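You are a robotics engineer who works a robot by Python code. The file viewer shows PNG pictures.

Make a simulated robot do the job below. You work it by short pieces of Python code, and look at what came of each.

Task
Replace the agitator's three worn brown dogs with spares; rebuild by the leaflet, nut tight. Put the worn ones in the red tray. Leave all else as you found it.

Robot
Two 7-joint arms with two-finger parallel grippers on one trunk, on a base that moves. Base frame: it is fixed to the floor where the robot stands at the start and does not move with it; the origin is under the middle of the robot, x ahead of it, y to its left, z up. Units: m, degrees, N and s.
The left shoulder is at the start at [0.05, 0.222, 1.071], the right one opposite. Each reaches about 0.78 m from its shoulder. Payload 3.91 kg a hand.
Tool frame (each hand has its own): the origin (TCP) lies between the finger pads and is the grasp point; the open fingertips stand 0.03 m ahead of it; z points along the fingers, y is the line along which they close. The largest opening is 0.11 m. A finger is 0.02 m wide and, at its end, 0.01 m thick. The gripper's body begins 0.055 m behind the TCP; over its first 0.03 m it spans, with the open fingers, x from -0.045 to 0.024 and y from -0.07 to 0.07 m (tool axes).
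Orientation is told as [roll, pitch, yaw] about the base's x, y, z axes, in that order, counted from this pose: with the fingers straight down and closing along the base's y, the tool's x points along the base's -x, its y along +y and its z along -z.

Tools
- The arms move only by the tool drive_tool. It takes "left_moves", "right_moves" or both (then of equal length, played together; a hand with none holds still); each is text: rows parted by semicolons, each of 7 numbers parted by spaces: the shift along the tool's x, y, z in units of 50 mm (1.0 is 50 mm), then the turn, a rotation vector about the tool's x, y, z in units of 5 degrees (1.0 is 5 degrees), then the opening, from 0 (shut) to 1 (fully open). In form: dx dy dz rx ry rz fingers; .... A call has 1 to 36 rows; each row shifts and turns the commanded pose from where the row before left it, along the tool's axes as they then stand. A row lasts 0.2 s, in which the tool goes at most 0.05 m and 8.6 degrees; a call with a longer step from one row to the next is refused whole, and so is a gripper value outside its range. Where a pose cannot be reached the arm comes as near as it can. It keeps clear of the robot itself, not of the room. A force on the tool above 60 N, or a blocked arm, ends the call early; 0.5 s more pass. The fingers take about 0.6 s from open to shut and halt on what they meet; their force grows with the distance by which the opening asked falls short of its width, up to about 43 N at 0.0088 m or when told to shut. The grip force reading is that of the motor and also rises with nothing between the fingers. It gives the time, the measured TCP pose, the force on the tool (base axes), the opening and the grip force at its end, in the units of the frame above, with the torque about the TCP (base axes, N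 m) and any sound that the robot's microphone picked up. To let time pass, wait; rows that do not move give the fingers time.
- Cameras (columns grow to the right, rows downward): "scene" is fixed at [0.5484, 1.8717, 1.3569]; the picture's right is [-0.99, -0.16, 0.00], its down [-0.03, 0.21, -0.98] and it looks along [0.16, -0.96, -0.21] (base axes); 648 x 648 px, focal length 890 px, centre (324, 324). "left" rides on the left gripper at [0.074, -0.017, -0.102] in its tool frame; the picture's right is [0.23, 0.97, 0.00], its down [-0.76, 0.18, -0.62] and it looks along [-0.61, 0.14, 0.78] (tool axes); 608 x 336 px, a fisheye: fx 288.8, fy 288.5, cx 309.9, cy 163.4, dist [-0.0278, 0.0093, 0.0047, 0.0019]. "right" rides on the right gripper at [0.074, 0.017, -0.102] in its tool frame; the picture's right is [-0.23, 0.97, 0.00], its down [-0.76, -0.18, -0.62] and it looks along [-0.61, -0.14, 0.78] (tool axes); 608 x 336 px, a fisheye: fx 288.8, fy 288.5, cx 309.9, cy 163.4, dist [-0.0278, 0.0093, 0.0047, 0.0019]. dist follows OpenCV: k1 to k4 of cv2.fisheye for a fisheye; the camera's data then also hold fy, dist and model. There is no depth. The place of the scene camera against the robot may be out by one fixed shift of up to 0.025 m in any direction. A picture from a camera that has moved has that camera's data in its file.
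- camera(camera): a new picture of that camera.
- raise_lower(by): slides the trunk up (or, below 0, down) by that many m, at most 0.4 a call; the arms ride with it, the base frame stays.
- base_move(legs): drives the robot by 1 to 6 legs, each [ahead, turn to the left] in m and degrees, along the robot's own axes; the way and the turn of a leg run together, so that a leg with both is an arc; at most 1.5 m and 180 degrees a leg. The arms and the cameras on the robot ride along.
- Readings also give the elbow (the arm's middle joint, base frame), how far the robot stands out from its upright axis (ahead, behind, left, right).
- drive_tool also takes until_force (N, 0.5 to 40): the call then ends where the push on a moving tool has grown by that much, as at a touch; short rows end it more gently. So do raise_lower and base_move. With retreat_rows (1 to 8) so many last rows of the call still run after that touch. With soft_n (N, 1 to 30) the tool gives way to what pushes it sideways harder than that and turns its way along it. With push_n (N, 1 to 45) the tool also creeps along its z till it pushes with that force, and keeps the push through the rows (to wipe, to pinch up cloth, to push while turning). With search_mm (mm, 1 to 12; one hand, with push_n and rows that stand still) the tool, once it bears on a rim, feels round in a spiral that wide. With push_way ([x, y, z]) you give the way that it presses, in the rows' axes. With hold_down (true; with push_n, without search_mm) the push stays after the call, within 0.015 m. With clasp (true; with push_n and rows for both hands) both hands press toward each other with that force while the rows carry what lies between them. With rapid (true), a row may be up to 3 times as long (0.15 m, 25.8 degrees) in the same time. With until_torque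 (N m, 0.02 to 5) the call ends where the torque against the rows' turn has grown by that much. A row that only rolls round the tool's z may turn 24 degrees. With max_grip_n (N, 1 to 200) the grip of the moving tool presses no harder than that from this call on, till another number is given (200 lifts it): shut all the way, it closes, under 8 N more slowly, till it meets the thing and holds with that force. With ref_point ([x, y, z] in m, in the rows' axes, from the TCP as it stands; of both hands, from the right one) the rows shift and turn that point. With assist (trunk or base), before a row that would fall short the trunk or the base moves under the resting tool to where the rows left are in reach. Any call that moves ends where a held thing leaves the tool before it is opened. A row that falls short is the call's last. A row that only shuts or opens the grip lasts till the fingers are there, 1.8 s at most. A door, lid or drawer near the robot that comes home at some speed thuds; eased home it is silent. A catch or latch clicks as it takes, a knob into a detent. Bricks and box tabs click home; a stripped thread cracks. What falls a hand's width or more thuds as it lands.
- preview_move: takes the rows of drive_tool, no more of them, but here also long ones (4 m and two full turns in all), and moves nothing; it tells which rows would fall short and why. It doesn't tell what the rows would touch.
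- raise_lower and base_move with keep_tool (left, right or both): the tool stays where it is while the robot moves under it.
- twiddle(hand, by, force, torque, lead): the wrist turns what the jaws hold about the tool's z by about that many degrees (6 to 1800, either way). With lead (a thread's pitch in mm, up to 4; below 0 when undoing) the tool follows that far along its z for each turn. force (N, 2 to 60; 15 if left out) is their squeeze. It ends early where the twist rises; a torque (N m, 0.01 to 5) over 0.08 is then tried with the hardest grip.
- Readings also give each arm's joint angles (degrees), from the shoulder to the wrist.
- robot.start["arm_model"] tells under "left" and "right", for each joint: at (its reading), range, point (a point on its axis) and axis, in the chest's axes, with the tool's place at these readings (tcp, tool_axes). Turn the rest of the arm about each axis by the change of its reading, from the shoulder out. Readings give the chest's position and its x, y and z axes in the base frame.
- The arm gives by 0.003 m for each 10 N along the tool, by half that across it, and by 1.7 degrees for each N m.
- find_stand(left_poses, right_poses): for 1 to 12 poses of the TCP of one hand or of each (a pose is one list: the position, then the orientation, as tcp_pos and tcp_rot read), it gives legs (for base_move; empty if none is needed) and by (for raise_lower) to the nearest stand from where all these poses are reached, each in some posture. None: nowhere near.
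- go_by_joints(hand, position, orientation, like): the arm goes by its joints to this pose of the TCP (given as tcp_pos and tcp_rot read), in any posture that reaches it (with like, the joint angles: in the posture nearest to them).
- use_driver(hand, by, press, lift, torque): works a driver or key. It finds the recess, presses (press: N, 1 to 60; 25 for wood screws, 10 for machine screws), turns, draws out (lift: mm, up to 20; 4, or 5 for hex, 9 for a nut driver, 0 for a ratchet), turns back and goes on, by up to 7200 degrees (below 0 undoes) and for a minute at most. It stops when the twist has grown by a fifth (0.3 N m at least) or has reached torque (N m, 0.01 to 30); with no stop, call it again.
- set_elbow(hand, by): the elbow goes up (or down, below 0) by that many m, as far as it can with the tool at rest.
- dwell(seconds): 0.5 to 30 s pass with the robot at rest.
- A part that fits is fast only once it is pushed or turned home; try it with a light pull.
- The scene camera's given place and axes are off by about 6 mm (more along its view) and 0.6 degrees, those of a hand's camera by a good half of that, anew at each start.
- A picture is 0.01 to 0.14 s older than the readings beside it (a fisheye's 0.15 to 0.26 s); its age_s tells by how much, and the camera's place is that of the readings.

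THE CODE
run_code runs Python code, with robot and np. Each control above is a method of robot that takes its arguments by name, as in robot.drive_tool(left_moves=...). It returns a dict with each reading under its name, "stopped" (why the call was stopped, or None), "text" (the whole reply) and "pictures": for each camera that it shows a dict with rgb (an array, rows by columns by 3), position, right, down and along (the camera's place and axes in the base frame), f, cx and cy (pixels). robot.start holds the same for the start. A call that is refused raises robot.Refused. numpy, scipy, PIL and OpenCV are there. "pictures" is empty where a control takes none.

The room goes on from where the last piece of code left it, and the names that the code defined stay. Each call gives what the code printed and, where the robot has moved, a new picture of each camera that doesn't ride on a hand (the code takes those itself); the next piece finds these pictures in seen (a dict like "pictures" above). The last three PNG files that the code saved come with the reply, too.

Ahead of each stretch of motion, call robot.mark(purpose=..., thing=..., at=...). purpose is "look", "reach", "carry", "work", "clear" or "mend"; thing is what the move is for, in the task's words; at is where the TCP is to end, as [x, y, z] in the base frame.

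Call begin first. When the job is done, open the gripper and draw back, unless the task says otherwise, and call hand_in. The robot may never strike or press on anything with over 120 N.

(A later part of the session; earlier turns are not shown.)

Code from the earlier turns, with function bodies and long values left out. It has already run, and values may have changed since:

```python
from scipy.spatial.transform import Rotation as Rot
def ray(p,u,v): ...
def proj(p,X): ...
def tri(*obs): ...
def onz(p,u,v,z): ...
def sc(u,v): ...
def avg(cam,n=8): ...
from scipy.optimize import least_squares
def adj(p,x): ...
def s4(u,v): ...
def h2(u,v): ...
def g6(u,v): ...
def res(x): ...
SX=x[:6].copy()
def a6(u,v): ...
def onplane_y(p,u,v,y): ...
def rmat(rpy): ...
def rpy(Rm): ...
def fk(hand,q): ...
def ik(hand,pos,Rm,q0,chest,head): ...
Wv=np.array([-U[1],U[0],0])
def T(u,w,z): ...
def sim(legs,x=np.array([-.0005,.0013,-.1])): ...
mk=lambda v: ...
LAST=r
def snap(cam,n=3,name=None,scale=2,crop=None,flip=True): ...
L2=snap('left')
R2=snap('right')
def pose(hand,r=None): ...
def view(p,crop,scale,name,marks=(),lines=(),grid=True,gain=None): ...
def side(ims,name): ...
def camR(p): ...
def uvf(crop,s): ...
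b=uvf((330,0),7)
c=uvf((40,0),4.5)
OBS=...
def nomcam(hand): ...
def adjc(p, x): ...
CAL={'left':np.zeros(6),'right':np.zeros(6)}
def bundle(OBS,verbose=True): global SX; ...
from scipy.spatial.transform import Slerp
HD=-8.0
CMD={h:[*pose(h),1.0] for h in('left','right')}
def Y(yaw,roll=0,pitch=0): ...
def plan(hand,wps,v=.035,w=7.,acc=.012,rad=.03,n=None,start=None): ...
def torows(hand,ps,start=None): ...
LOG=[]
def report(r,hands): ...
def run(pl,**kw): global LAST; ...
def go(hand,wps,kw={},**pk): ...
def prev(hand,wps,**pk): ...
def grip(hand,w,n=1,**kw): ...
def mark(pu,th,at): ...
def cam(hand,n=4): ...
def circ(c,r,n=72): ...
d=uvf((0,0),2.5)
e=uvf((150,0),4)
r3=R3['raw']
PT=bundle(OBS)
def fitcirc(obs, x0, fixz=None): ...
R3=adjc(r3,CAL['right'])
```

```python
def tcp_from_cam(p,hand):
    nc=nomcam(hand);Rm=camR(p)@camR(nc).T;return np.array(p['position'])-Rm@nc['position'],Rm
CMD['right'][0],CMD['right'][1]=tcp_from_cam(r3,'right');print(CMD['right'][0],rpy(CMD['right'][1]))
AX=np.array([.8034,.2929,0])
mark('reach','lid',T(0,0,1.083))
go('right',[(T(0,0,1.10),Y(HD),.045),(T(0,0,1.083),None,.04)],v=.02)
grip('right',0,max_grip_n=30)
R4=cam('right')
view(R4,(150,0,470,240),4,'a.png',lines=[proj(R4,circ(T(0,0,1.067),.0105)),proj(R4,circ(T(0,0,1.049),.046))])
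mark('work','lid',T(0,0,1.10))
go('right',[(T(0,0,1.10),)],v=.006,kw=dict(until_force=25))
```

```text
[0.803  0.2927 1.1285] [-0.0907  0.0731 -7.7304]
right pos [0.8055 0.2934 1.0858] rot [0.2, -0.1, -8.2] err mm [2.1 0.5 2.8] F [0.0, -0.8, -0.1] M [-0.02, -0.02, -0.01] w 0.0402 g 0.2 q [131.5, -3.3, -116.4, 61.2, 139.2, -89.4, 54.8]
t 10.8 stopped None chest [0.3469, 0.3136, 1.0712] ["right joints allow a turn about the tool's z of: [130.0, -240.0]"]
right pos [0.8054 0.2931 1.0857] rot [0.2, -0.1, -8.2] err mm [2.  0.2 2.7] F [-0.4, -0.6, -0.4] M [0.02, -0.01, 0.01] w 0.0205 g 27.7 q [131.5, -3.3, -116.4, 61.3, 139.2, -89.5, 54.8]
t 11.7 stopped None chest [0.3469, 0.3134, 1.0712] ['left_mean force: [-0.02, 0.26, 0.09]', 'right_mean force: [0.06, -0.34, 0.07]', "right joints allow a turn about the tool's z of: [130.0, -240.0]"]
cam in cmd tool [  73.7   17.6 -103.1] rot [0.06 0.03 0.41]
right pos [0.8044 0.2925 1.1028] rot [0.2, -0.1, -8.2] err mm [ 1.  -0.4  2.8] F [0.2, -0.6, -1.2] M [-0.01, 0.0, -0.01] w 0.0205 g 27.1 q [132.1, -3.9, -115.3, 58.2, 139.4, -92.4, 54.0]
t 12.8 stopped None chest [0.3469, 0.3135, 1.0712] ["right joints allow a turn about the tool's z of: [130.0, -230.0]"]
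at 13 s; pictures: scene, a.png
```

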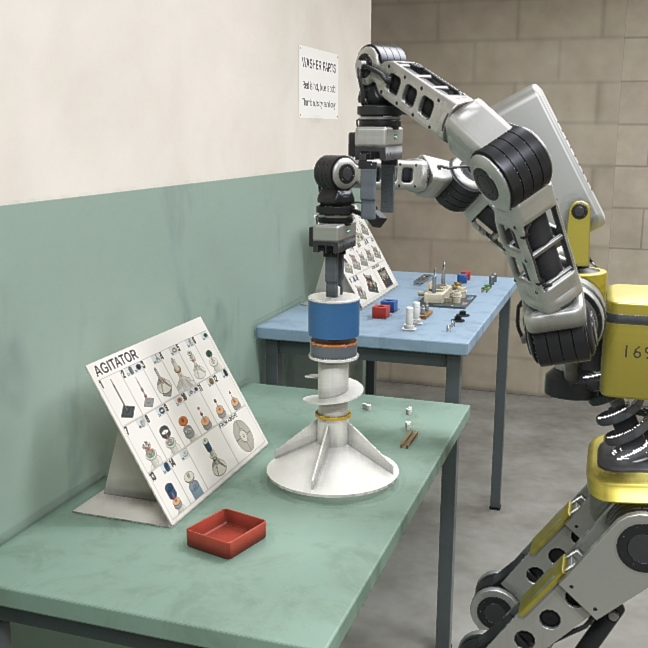

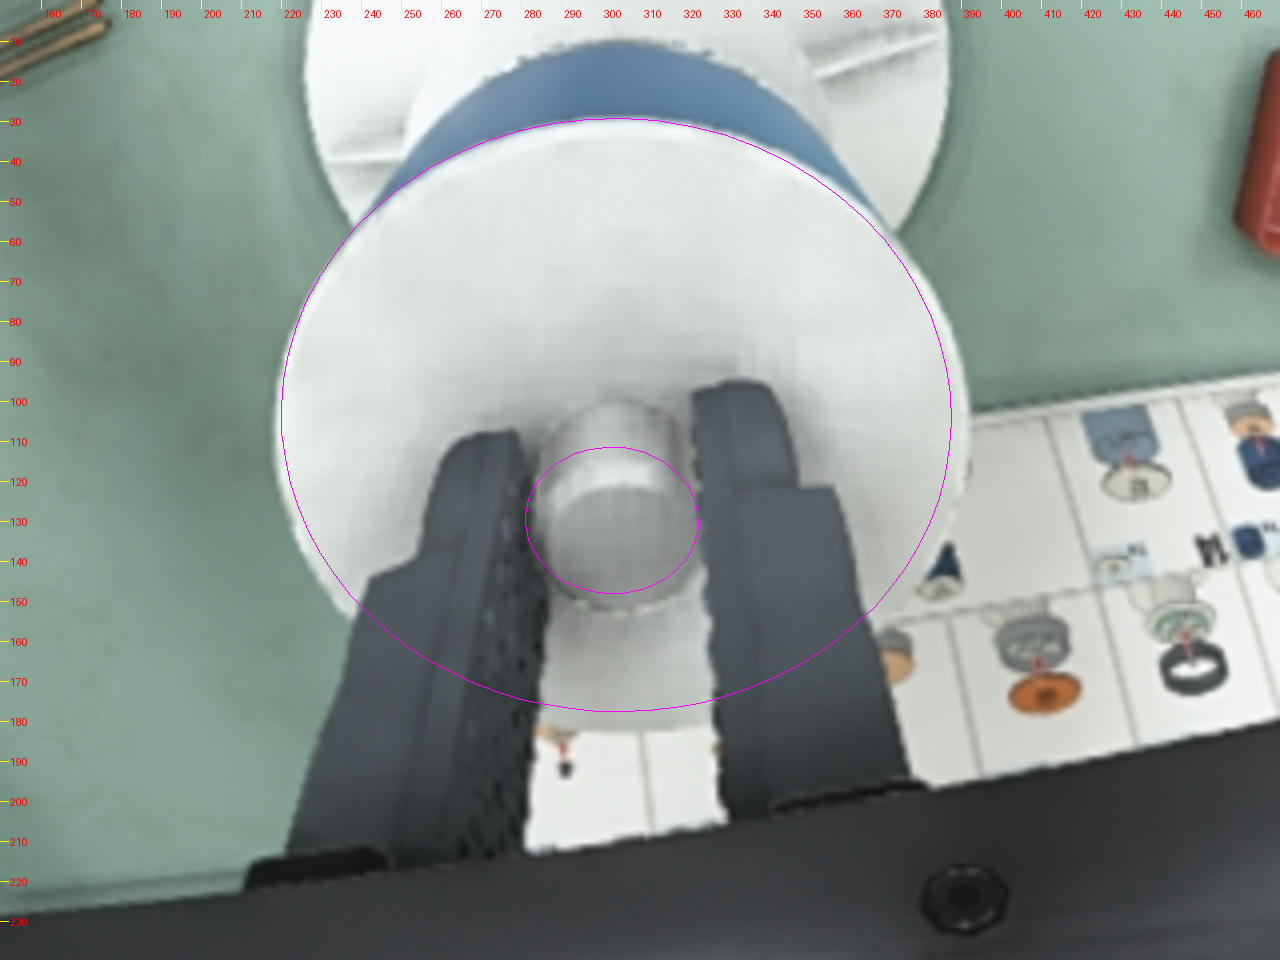

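```python
CMD['right'][0]=CMD['right'][0]+[.0008,-.0003,.0014];CMD['right'][1]=Y(-8.05)
ZCUP=1.0844
NS={'left':1,'right':6}
def fuse(h,p,Rm):
    NS[h]=min(NS[h]+1,12);a=1/NS[h]
    CMD[h][0]=CMD[h][0]+a*(p-CMD[h][0])
    CMD[h][1]=Rot.from_rotvec(a*Rot.from_matrix(Rm@CMD[h][1].T).as_rotvec()).as_matrix()@CMD[h][1]
def run(pl,fuse_=True,**kw):
    global LAST
    N=max(len(v) for v in pl.values())
    pl={h:v+[v[-1]]*(N-len(v)) for h,v in pl.items()}
    for i in range(0,N,36):
        r=robot.drive_tool(**{h+'_moves':torows(h,v[i:i+36]) for h,v in pl.items()},**kw);LAST=r
        for h,v in pl.items():
            CMD[h]=list(v[i:i+36][-1])
        if r['stopped']:break
    report(r,pl)
    for h in pl:
        p,Rm=pose(h,r);LOG.append((h,CMD[h][0].copy(),CMD[h][1].copy(),p,Rm,r['stopped']))
        if r['stopped'] or 'push_n' in kw or 'soft_n' in kw: CMD[h][0]=p;CMD[h][1]=Rm;NS[h]=1
    return r
CUPP=T(.11,-.25,0)
mark('carry','blue cup with lid',CUPP+[0,0,.818])
go('right',[(T(0,0,1.175),),(T(.05,-.25,1.16),),(CUPP+[0,0,.90],),(CUPP+[0,0,.835],)],v=.04,rad=.025)
R5=cam('right');view(R5,(0,0,608,336),2.5,'b.png')
```

```text
right pos [0.8765 0.0286 0.8356] rot [0.2, -0.1, -8.2] err mm [ 1.7 -0.7  0.6] F [-0.1, -0.4, -1.0] M [-0.01, 0.02, -0.02] w 0.0205 g 27.5 q [100.8, 27.3, -121.5, 65.8, 110.8, -70.4, 32.8]
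t 17.3 stopped None chest [0.3467, 0.3151, 1.074] ["right joints allow a turn about the tool's z of: [140.0, -200.0]"]
cam in cmd tool [  74.3   16.5 -100. ] rot [-0.03  0.05  0.36]
at 17 s; pictures: scene, b.png
```

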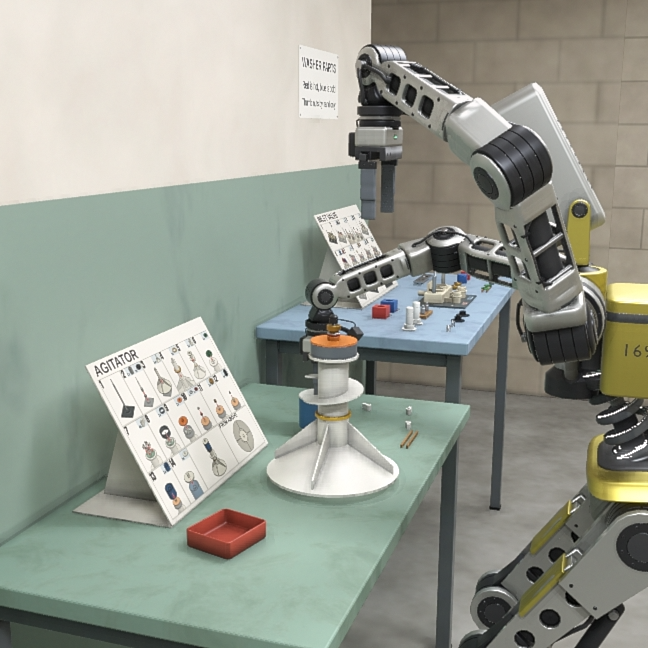

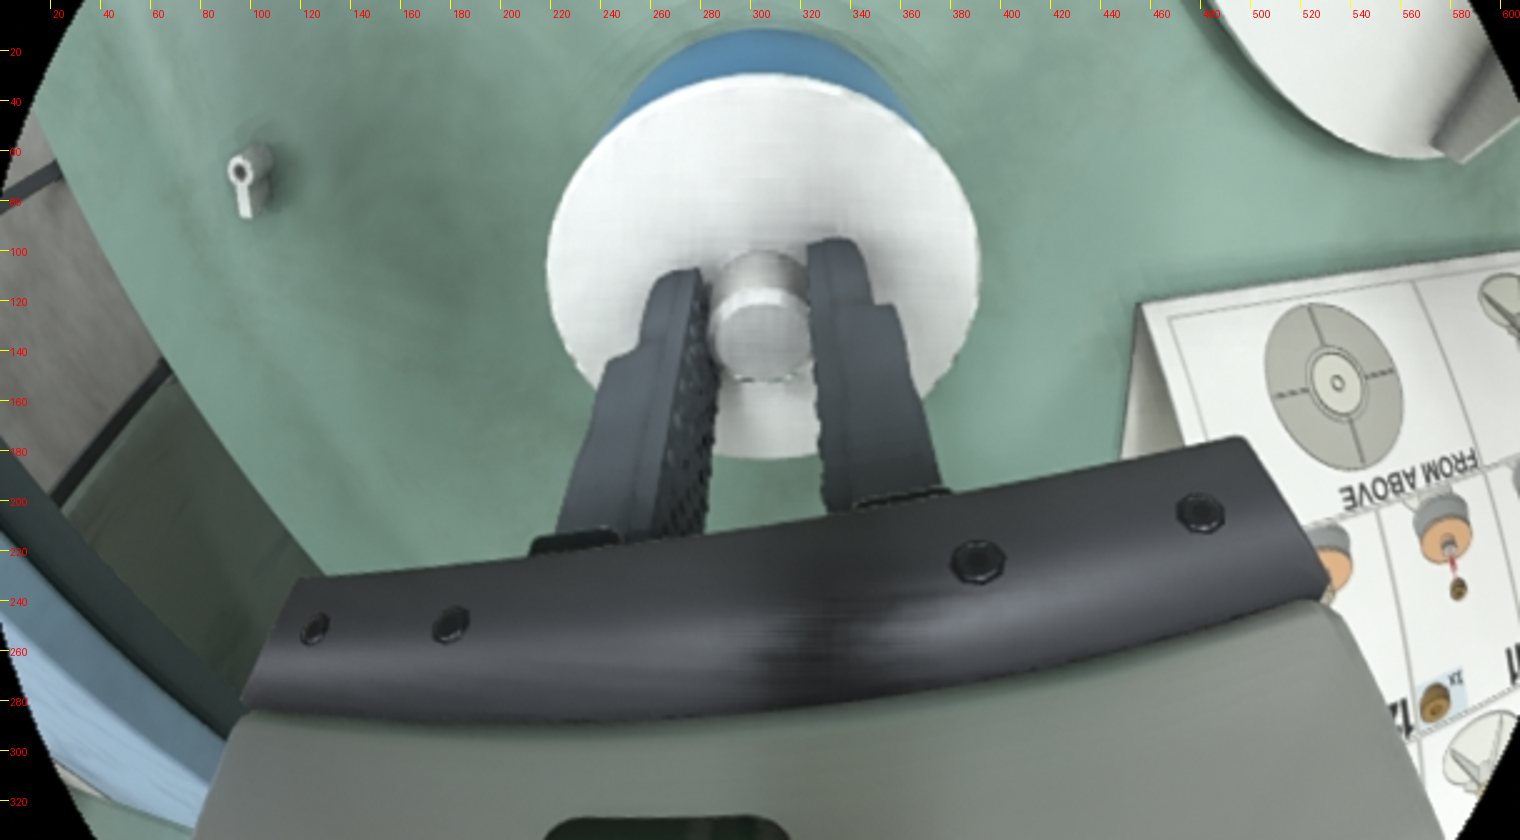

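```python
r=go('right',[(CUPP+[0,0,.805],)],v=.004,kw=dict(until_force=3))
L3=cam('left',8);S2=adj(avg('scene',10),SX)
side([view(L3,(120,30,240,130),8,None),view(S2,(300,305,370,375),11,None)],'a.png')
```

```text
right pos [0.8756 0.029  0.8218] rot [0.2, -0.2, -8.2] err mm [ 0.8 -0.3 16.8] F [-0.6, -0.5, 0.2] M [0.04, -0.01, 0.0] w 0.0205 g 27.2 q [99.0, 27.1, -121.2, 65.0, 110.0, -69.2, 32.6]
t 19.1 stopped stopped in row 5 (right hand): the force on the tool changed by as much as was asked; the commanded pose now lies on the row's line, as far along as the tool got chest [0.3466, 0.3151, 1.074] ["right joints allow a turn about the tool's z of: [140.0, -200.0]", "stopped in row 5 (right hand): the force on the tool changed by as much as was asked; the commanded pose now lies on the row's line, as far along as the tool got"]
cam in cmd tool [  72.8  -16.3 -102.5] rot [-0.07  0.12 -0.11]
at 19 s; pictures: scene, a.png
```

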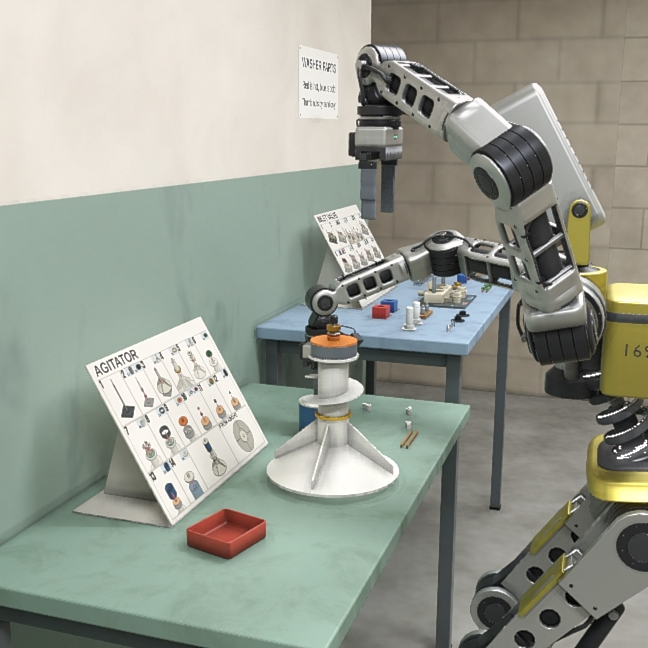

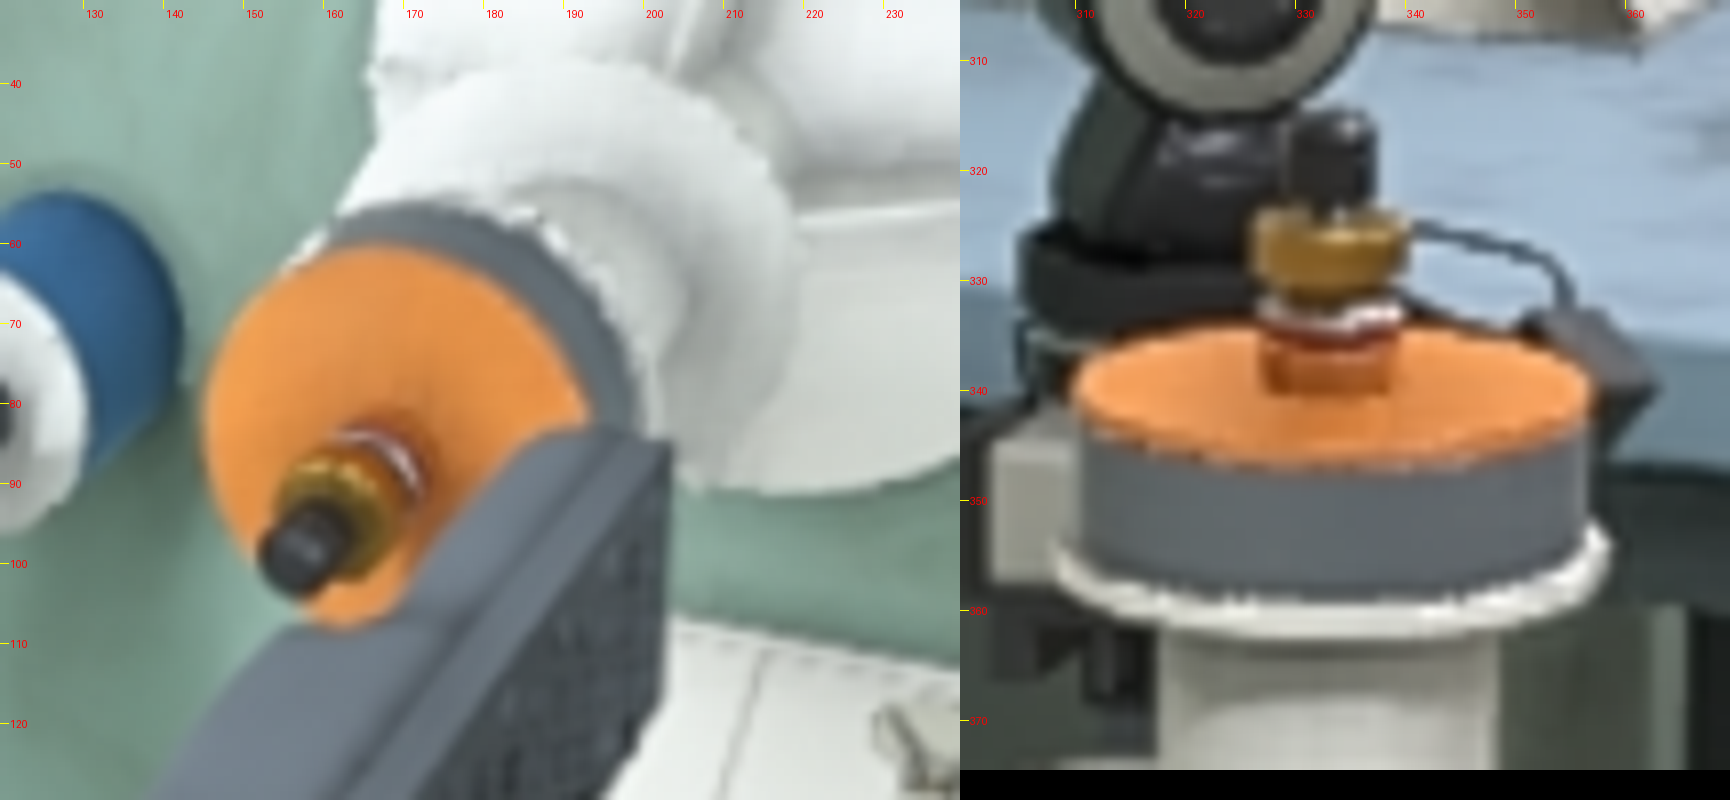

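```python
import re
def run(pl,**kw):
    global LAST
    N=max(len(v) for v in pl.values())
    pl={h:v+[v[-1]]*(N-len(v)) for h,v in pl.items()}
    for i in range(0,N,36):
        st0={h:CMD[h] for h in pl}
        r=robot.drive_tool(**{h+'_moves':torows(h,v[i:i+36]) for h,v in pl.items()},**kw);LAST=r
        for h,v in pl.items():
            CMD[h]=list(v[i:i+36][-1])
            p,Rm=pose(h,r)
            m=re.search(r'row (\d+)',r['stopped'] or '')
            if m and "row's line" in r['stopped']:
                k=int(m.group(1))-1;seq=[st0[h]]+v[i:i+36];a,b=seq[k],seq[k+1];dv=b[0]-a[0];L_=np.linalg.norm(dv)
                if L_>1e-6: CMD[h]=[a[0]+dv*((p-a[0])@dv)/L_**2,b[1],b[2]]
                else: CMD[h]=list(b)
            elif r['stopped'] or 'soft_n' in kw or 'search_mm' in kw: CMD[h]=[p,Rm,CMD[h][2]]
            elif 'push_n' in kw:
                z=CMD[h][1][:,2];CMD[h][0]=CMD[h][0]+z*((p-CMD[h][0])@z)
        if r['stopped']:break
    report(r,pl)
    for h in pl: LOG.append((h,CMD[h][0].copy(),CMD[h][1].copy(),*pose(h,r),r['stopped']))
    return r
def report(r,hands):
    for h in hands:
        p,Rm=pose(h,r)
        print(h,'pos',p,'rot',r[h+'_tcp_rot'],'err mm',((p-CMD[h][0])*1000).round(1),'F',r[h+'_contact_force'],'M',r[h+'_moment'],'w',r[h+'_gripper_width'],'g',r[h+'_grasp_force'],'q',np.round(r[h+'_joint angles']))
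    known=set(robot.start.keys())
    ex=[l for l in r['text'].split('\n') if l.split(':')[0] not in known and 'joints allow' not in l and l!=r['stopped']]
    print('t',r['time'],'stopped',r['stopped'],ex)
CMD['right']=[CUPP+[0,0,.8218],Y(HD),0.];ZCUPT=.8218
mark('clear','blue cup with lid',CUPP+[0,0,.86])
grip('right',.04)
mark('reach','black cap',T(0,0,1.078))
go('right',[(CUPP+[0,0,.90],),(T(.04,-.20,1.09),),(T(0,0,1.10),None,.035),(T(0,0,1.078),)],v=.045,rad=.04)
R6=cam('right',6);S3=adj(avg('scene',10),SX)
side([view(R6,(220,30,390,200),6,None,lines=[proj(R6,circ(T(0,0,1.031),.0075)),proj(R6,circ(T(0,0,1.0145),.013)),proj(R6,circ(T(0,0,.985),.043))]),view(S3,(305,270,365,370),10,None)],'a.png')
view(R6,(0,0,608,336),2.5,'b.png')
```

```text
right pos [0.8756 0.029  0.8219] rot [0.2, -0.2, -8.2] err mm [ 0.8 -0.3  0.1] F [-0.6, -0.6, 0.0] M [0.02, 0.02, -0.01] w 0.0396 g 0.1 q [  99.   27. -121.   65.  110.  -69.   33.]
t 19.6 stopped None ['left_mean force: [0.21, -0.07, 0.28]', 'right_mean force: [-0.04, 0.12, 0.18]']
right pos [0.8039 0.2932 1.0792] rot [0.4, 0.0, -8.0] err mm [0.5 0.3 1.2] F [0.3, -0.9, 0.6] M [0.01, -0.01, -0.02] w 0.0357 g 0.2 q [ 125.   -1. -107.   63.  129.  -93.   60.]
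t 23.2 stopped None []
cam in cmd tool [  74.1   17.1 -100.4] rot [0.2  0.15 0.39]
at 23 s; pictures: scene, a.png, b.png
```

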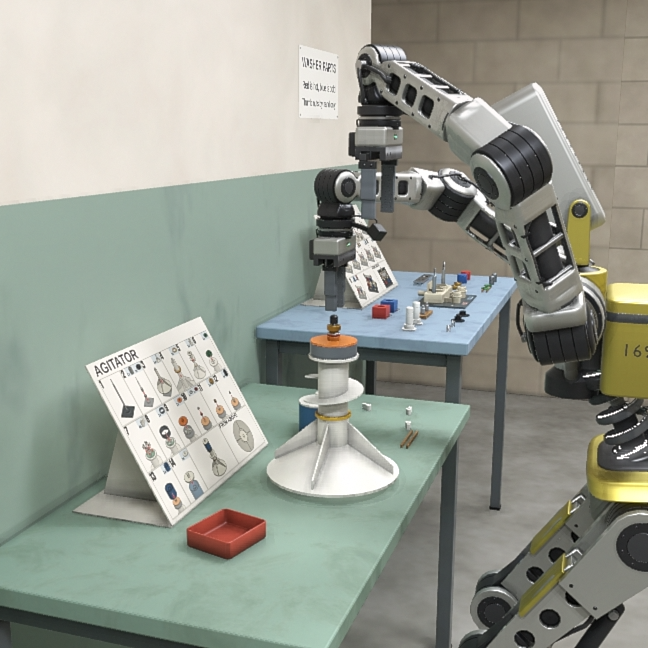

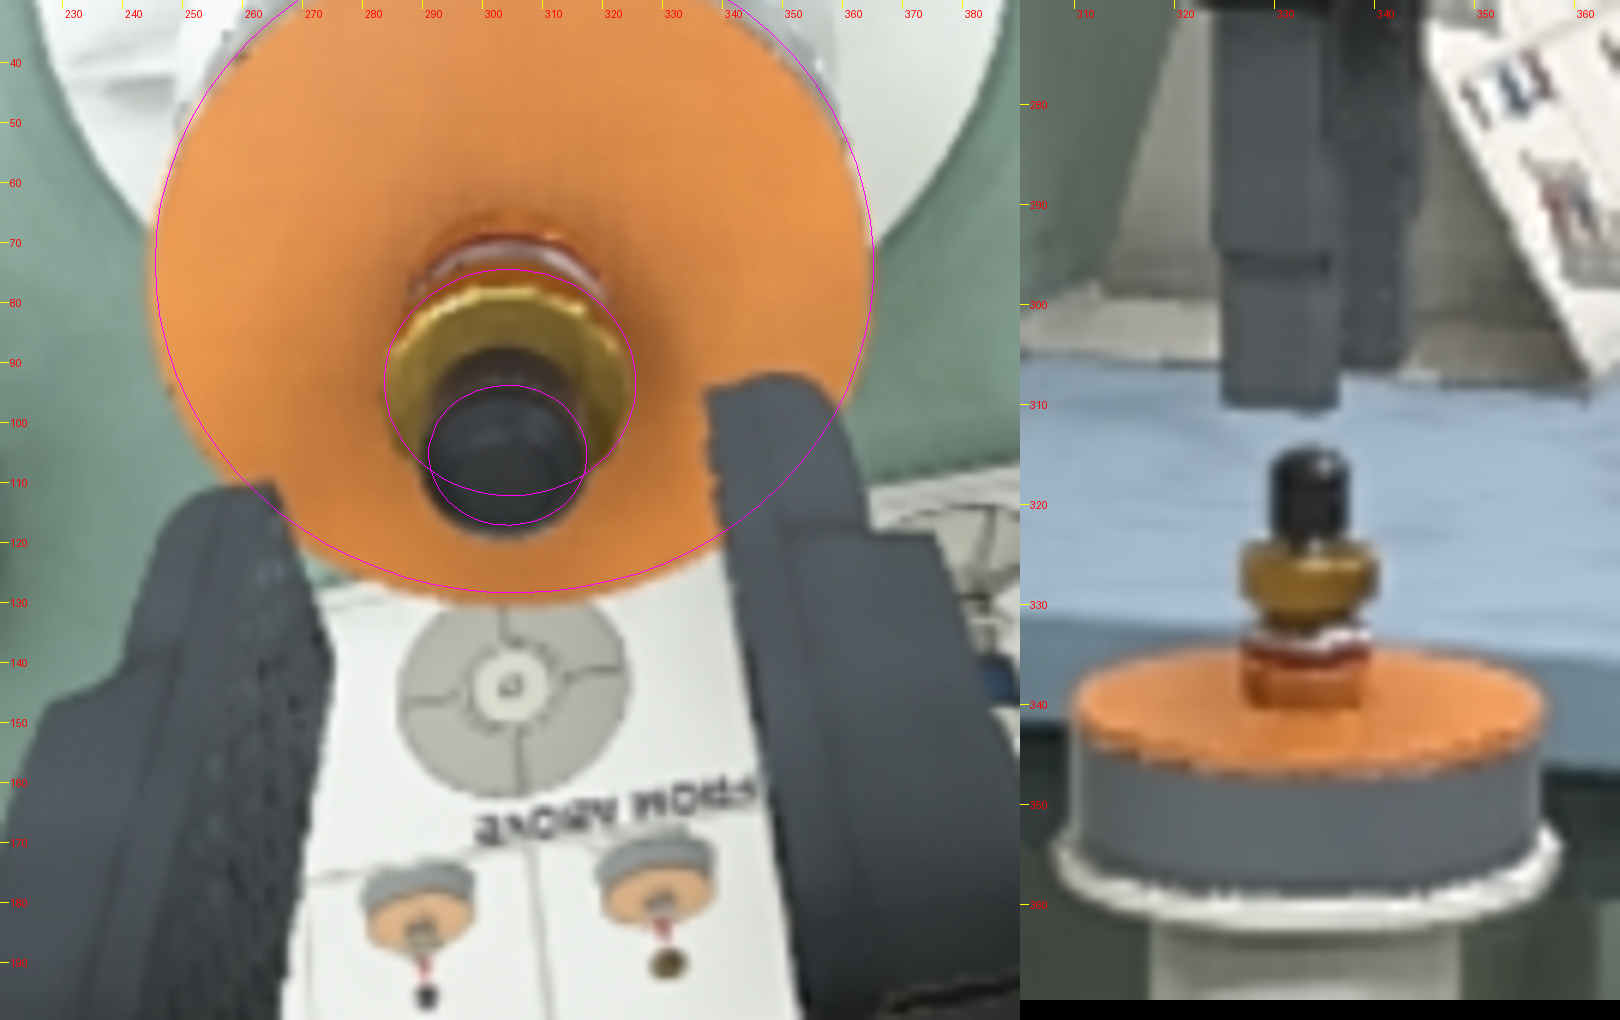

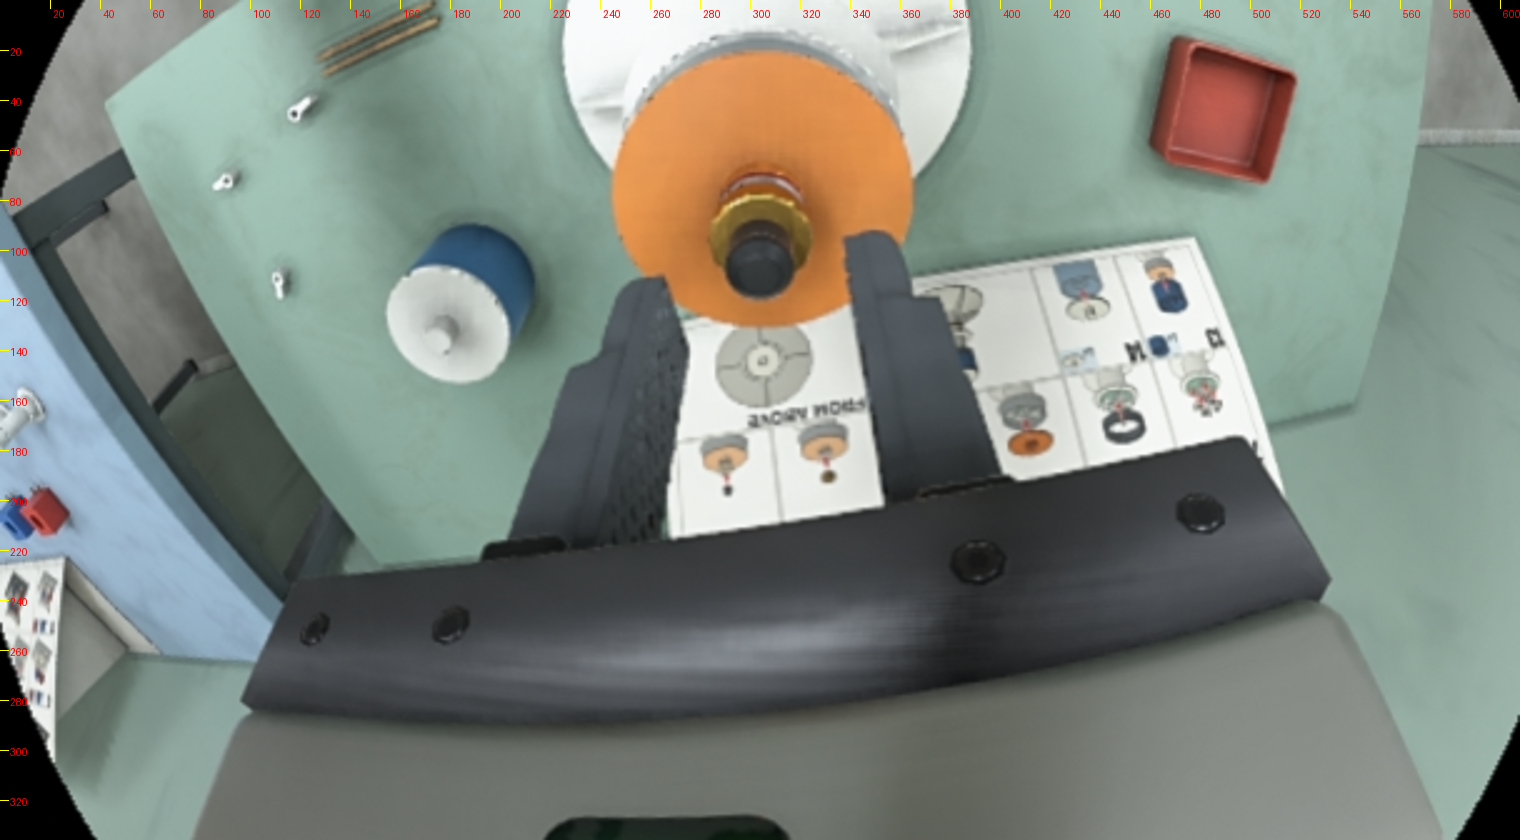

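```python
mark('reach','black cap',T(0,0,1.051))
go('right',[(T(0,0,1.051),None,.028)],v=.015)
grip('right',0,max_grip_n=30)
R7=cam('right',6)
mark('work','black cap',T(0,0,1.08))
go('right',[(T(0,0,1.053),)],v=.002)
view(R7,(240,60,370,190),7,'a.png',lines=[proj(R7,circ(T(0,0,1.034),.0075)),proj(R7,circ(T(0,0,1.0175),.013)),proj(R7,circ(T(0,0,.988),.043))])
```

```text
right pos [0.8041 0.2933 1.0511] rot [0.4, 0.0, -8.0] err mm [0.7 0.4 0.1] F [-0.1, -0.3, -0.3] M [-0.06, 0.01, 0.01] w 0.0282 g 0.0 q [ 123.    0. -107.   67.  127.  -89.   61.]
t 24.2 stopped None []
right pos [0.8038 0.292  1.0506] rot [0.2, 0.0, -8.3] err mm [ 0.4 -0.9 -0.4] F [-0.4, -2.5, 0.4] M [-0.04, -0.04, -0.01] w 0.0152 g 24.8 q [ 123.    0. -108.   67.  127.  -89.   62.]
t 25.4 stopped None ['left_mean force: [-0.08, -0.22, -0.19]', 'right_mean force: [-0.17, -0.63, 0.06]']
cam in cmd tool [  74.    16.7 -101.1] rot [ 0.18 -0.2   0.43]
right pos [0.8039 0.292  1.0506] rot [0.1, 0.1, -8.3] err mm [ 0.5 -0.9 -2.4] F [-0.7, -1.9, -4.1] M [0.0, 0.03, 0.0] w 0.0151 g 24.4 q [ 123.    0. -107.   67.  127.  -89.   62.]
t 25.8 stopped None []
at 26 s; pictures: scene, a.png
```

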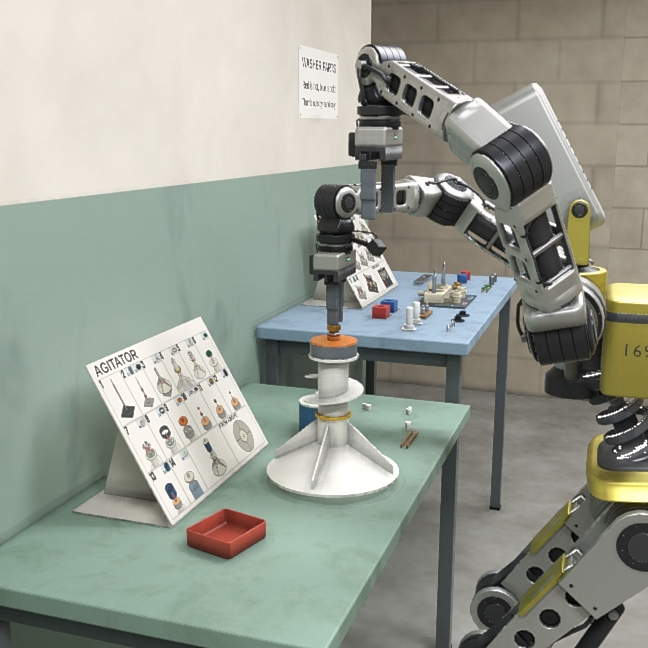

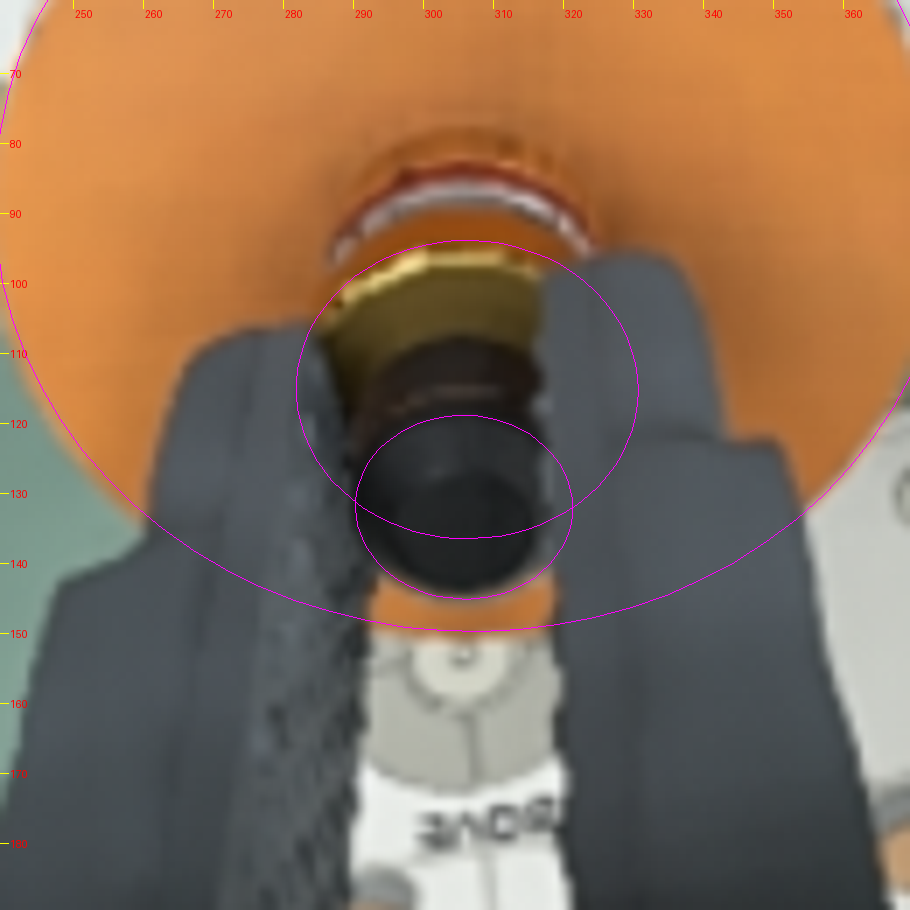

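```python
AX=AX-.0004*Wv
go('right',[(T(0,0,1.075),)],v=.005,kw=dict(until_force=20))
S4=adj(avg('scene',8),SX);R8=cam('right',6)
side([view(R8,(240,60,370,190),7,None),view(S4,(305,280,365,370),10,None)],'a.png')
```

```text
right pos [0.8051 0.2923 1.0752] rot [0.3, 0.0, -8.3] err mm [ 1.8 -0.2  0.2] F [0.4, 0.4, -0.3] M [-0.02, 0.02, 0.04] w 0.0151 g 24.7 q [ 126.   -0. -108.   63.  130.  -92.   60.]
t 27.3 stopped None ['heard: pop']
cam in cmd tool [  74.    14.7 -102.3] rot [0.34 0.07 0.36]
at 27 s; pictures: scene, a.png
```

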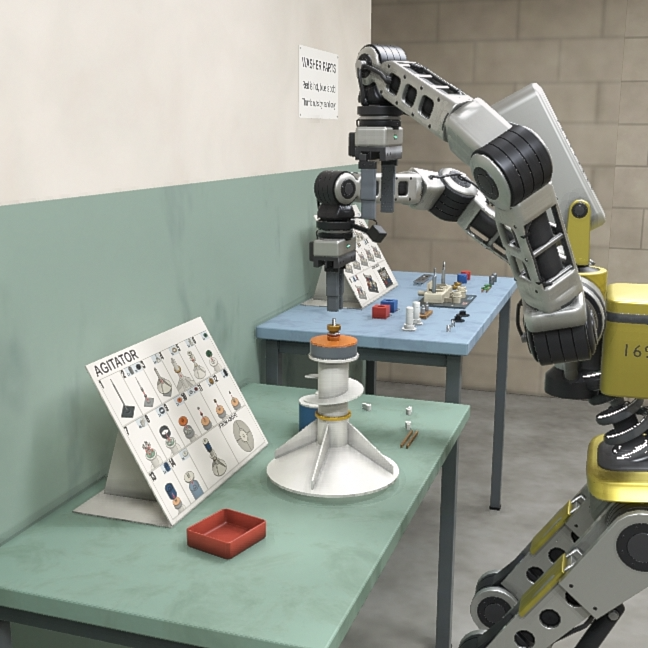

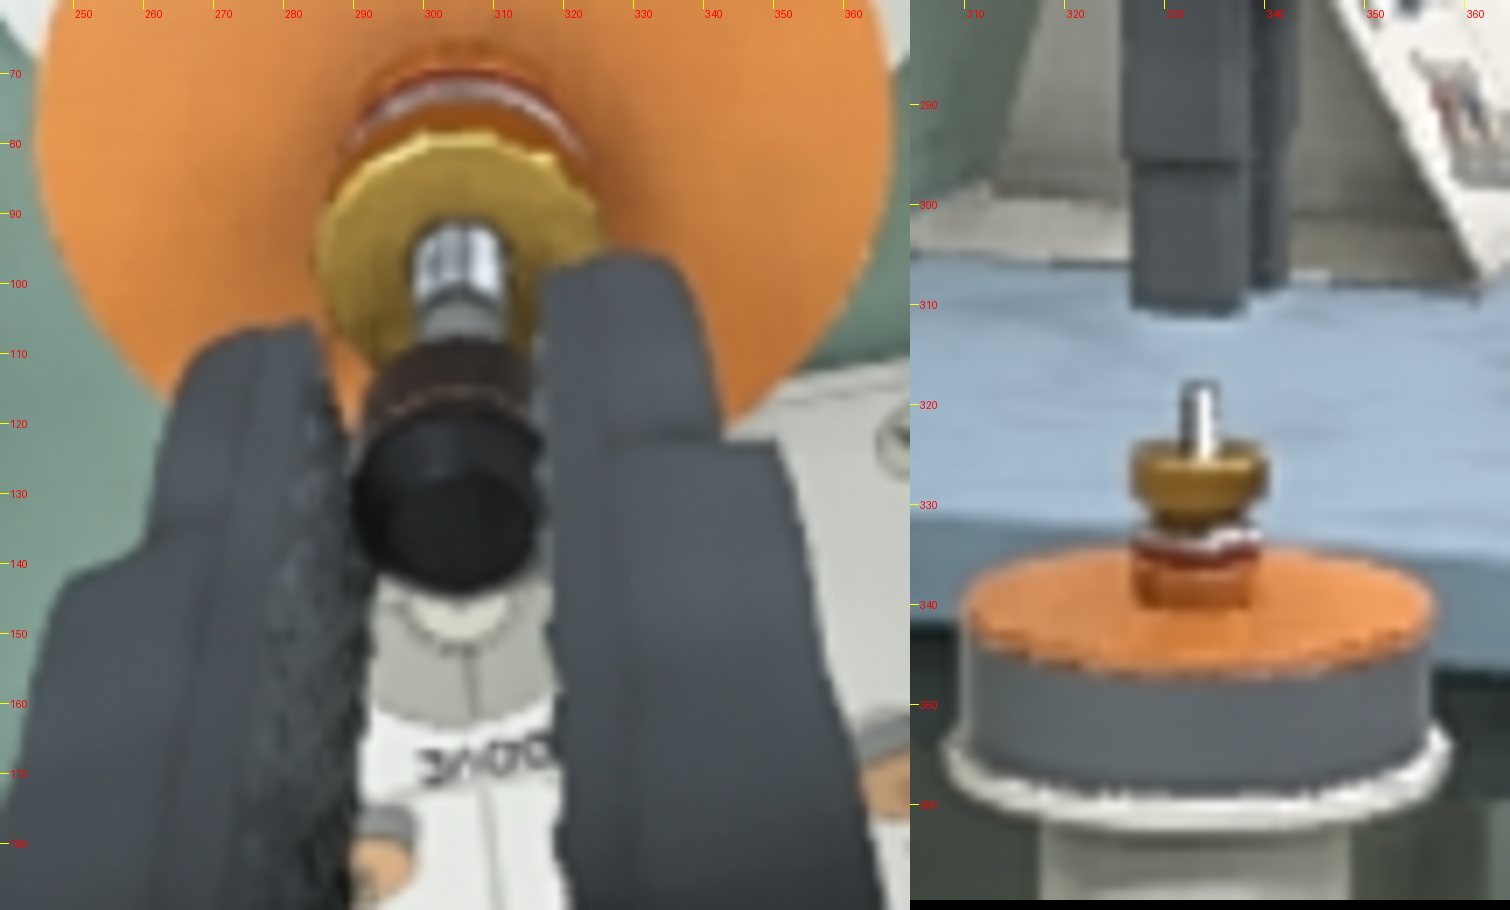

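```python
CAPP=T(.01,-.33,0)
mark('carry','black cap',CAPP+[0,0,.749])
go('right',[(T(0,-.03,1.09),),(T(0,-.28,1.04),),(CAPP+[0,0,.86],),(CAPP+[0,0,.762],)],v=.045,rad=.05)
R9=cam('right',6)
go('right',[(CAPP+[0,0,.74],)],v=.003,kw=dict(until_force=2.5))
R10=cam('right',6)
view(R9,(0,0,608,336),2.5,'b.png');view(R10,(240,60,370,190),7,'a.png')
```

```text
right pos [ 0.7646 -0.0349  0.7622] rot [0.5, 0.1, -8.2] err mm [0.7 0.4 0.2] F [-1.0, 0.2, 0.4] M [-0.02, 0.0, -0.03] w 0.0151 g 24.7 q [  95.   51. -121.   92.   93.  -62.   41.]
t 31.2 stopped None []
cam in cmd tool [  74.4   17.5 -101.2] rot [0.16 0.13 0.43]
right pos [ 0.7637 -0.0341  0.7505] rot [0.2, 0.1, -8.2] err mm [-0.2  1.2  0. ] F [-0.1, 0.6, 0.4] M [-0.01, 0.04, -0.01] w 0.0151 g 24.4 q [  94.   50. -121.   92.   92.  -61.   41.]
t 32.9 stopped stopped in row 6 (right hand): the force on the tool changed by as much as was asked; the commanded pose now lies on the row's line, as far along as the tool got []
cam in cmd tool [  74.2   18.  -100.8] rot [0.13 0.01 0.44]
at 33 s; pictures: scene, b.png, a.png
```

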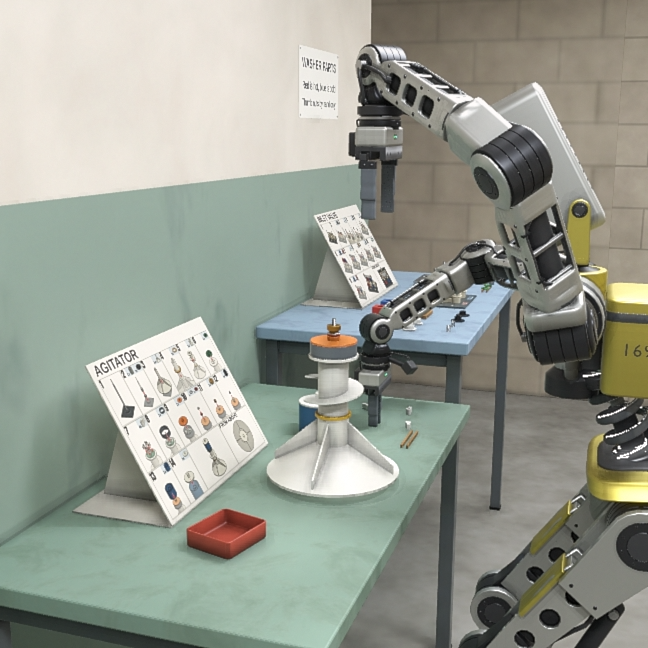

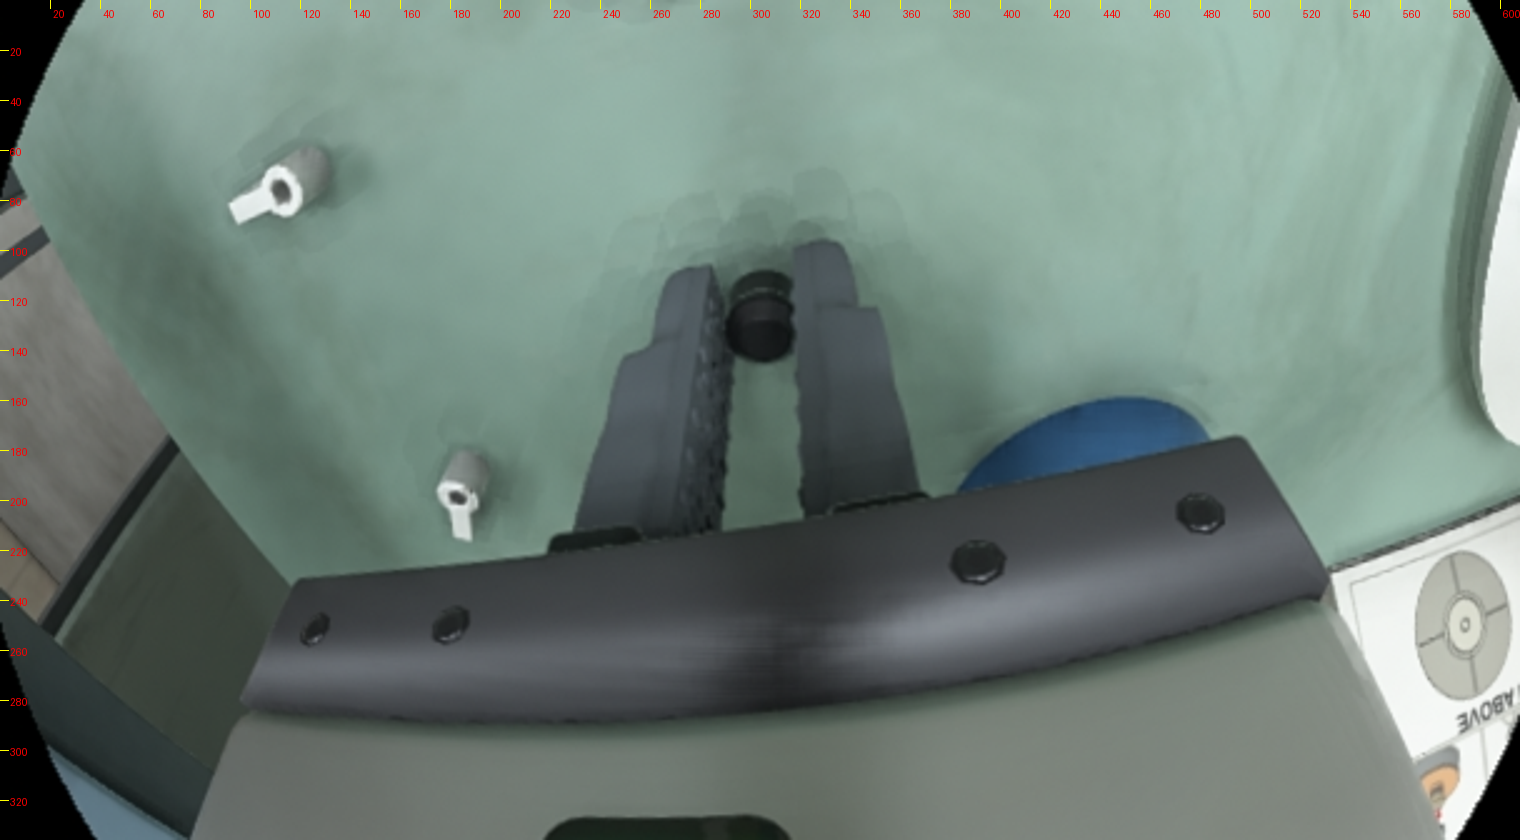

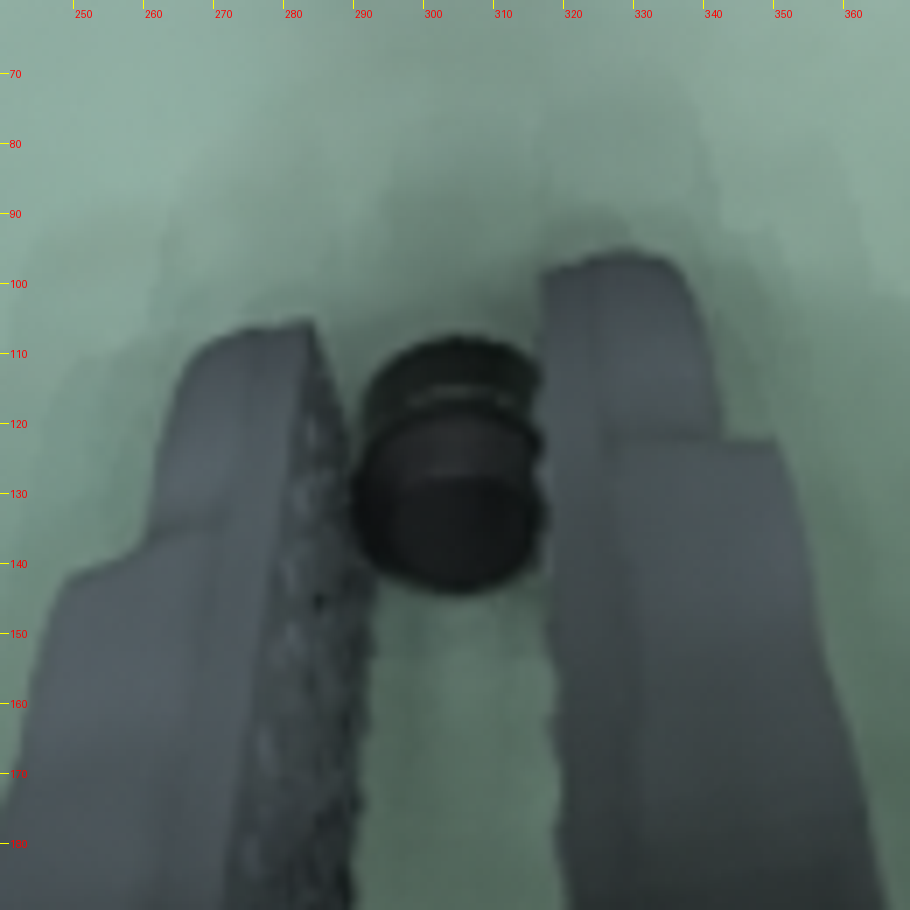

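```python
ZCAPT=CMD['right'][0][2];ZT=.7175
mark('clear','black cap',CAPP+[0,0,.80])
grip('right',.03)
mark('reach','nut',T(0,0,1.038))
go('right',[(CAPP+[0,0,.86],),(T(0,-.25,1.06),),(T(0,0,1.10),None,.04),(T(0,0,1.065),)],v=.045,rad=.04)
R11=cam('right',6)
go('right',[(T(0,0,1.038),None,.036)],v=.012)
R12=cam('right',6);S5=adj(avg('scene',8),SX)
side([view(R12,(240,60,370,190),7,None,lines=[proj(R12,circ(T(0,0,1.030),.004)),proj(R12,circ(T(0,0,1.0175),.013)),proj(R12,circ(T(0,0,.988),.043))]),view(S5,(305,280,365,370),10,None)],'a.png')
```

```text
right pos [ 0.7637 -0.0341  0.7505] rot [0.2, 0.1, -8.2] err mm [-0.2  1.2  0. ] F [-0.3, 0.4, -0.1] M [-0.01, -0.03, -0.01] w 0.0298 g 0.0 q [  94.   50. -121.   92.   92.  -61.   41.]
t 33.4 stopped None ['left_mean force: [-0.1, -0.21, -0.06]', 'right_mean force: [0.31, -0.1, 0.27]']
right pos [0.8048 0.2926 1.066 ] rot [0.1, 0.1, -8.3] err mm [1.5 0.1 1. ] F [-0.1, -0.7, -0.5] M [-0.02, 0.01, 0.01] w 0.0402 g 0.1 q [ 120.    1. -101.   65.  122.  -94.   63.]
t 37.2 stopped None []
cam in cmd tool [  73.2   17.6 -101.6] rot [ 0.1  -0.09  0.26]
right pos [0.8044 0.2928 1.0379] rot [0.1, 0.1, -8.3] err mm [ 1.1  0.3 -0.1] F [0.0, 0.4, -0.4] M [-0.02, -0.02, 0.01] w 0.0361 g 0.1 q [ 119.    2. -103.   68.  121.  -90.   64.]
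t 38.2 stopped None []
cam in cmd tool [  73.8   16.2 -102.4] rot [ 0.24 -0.14  0.26]
at 38 s; pictures: scene, a.png
```

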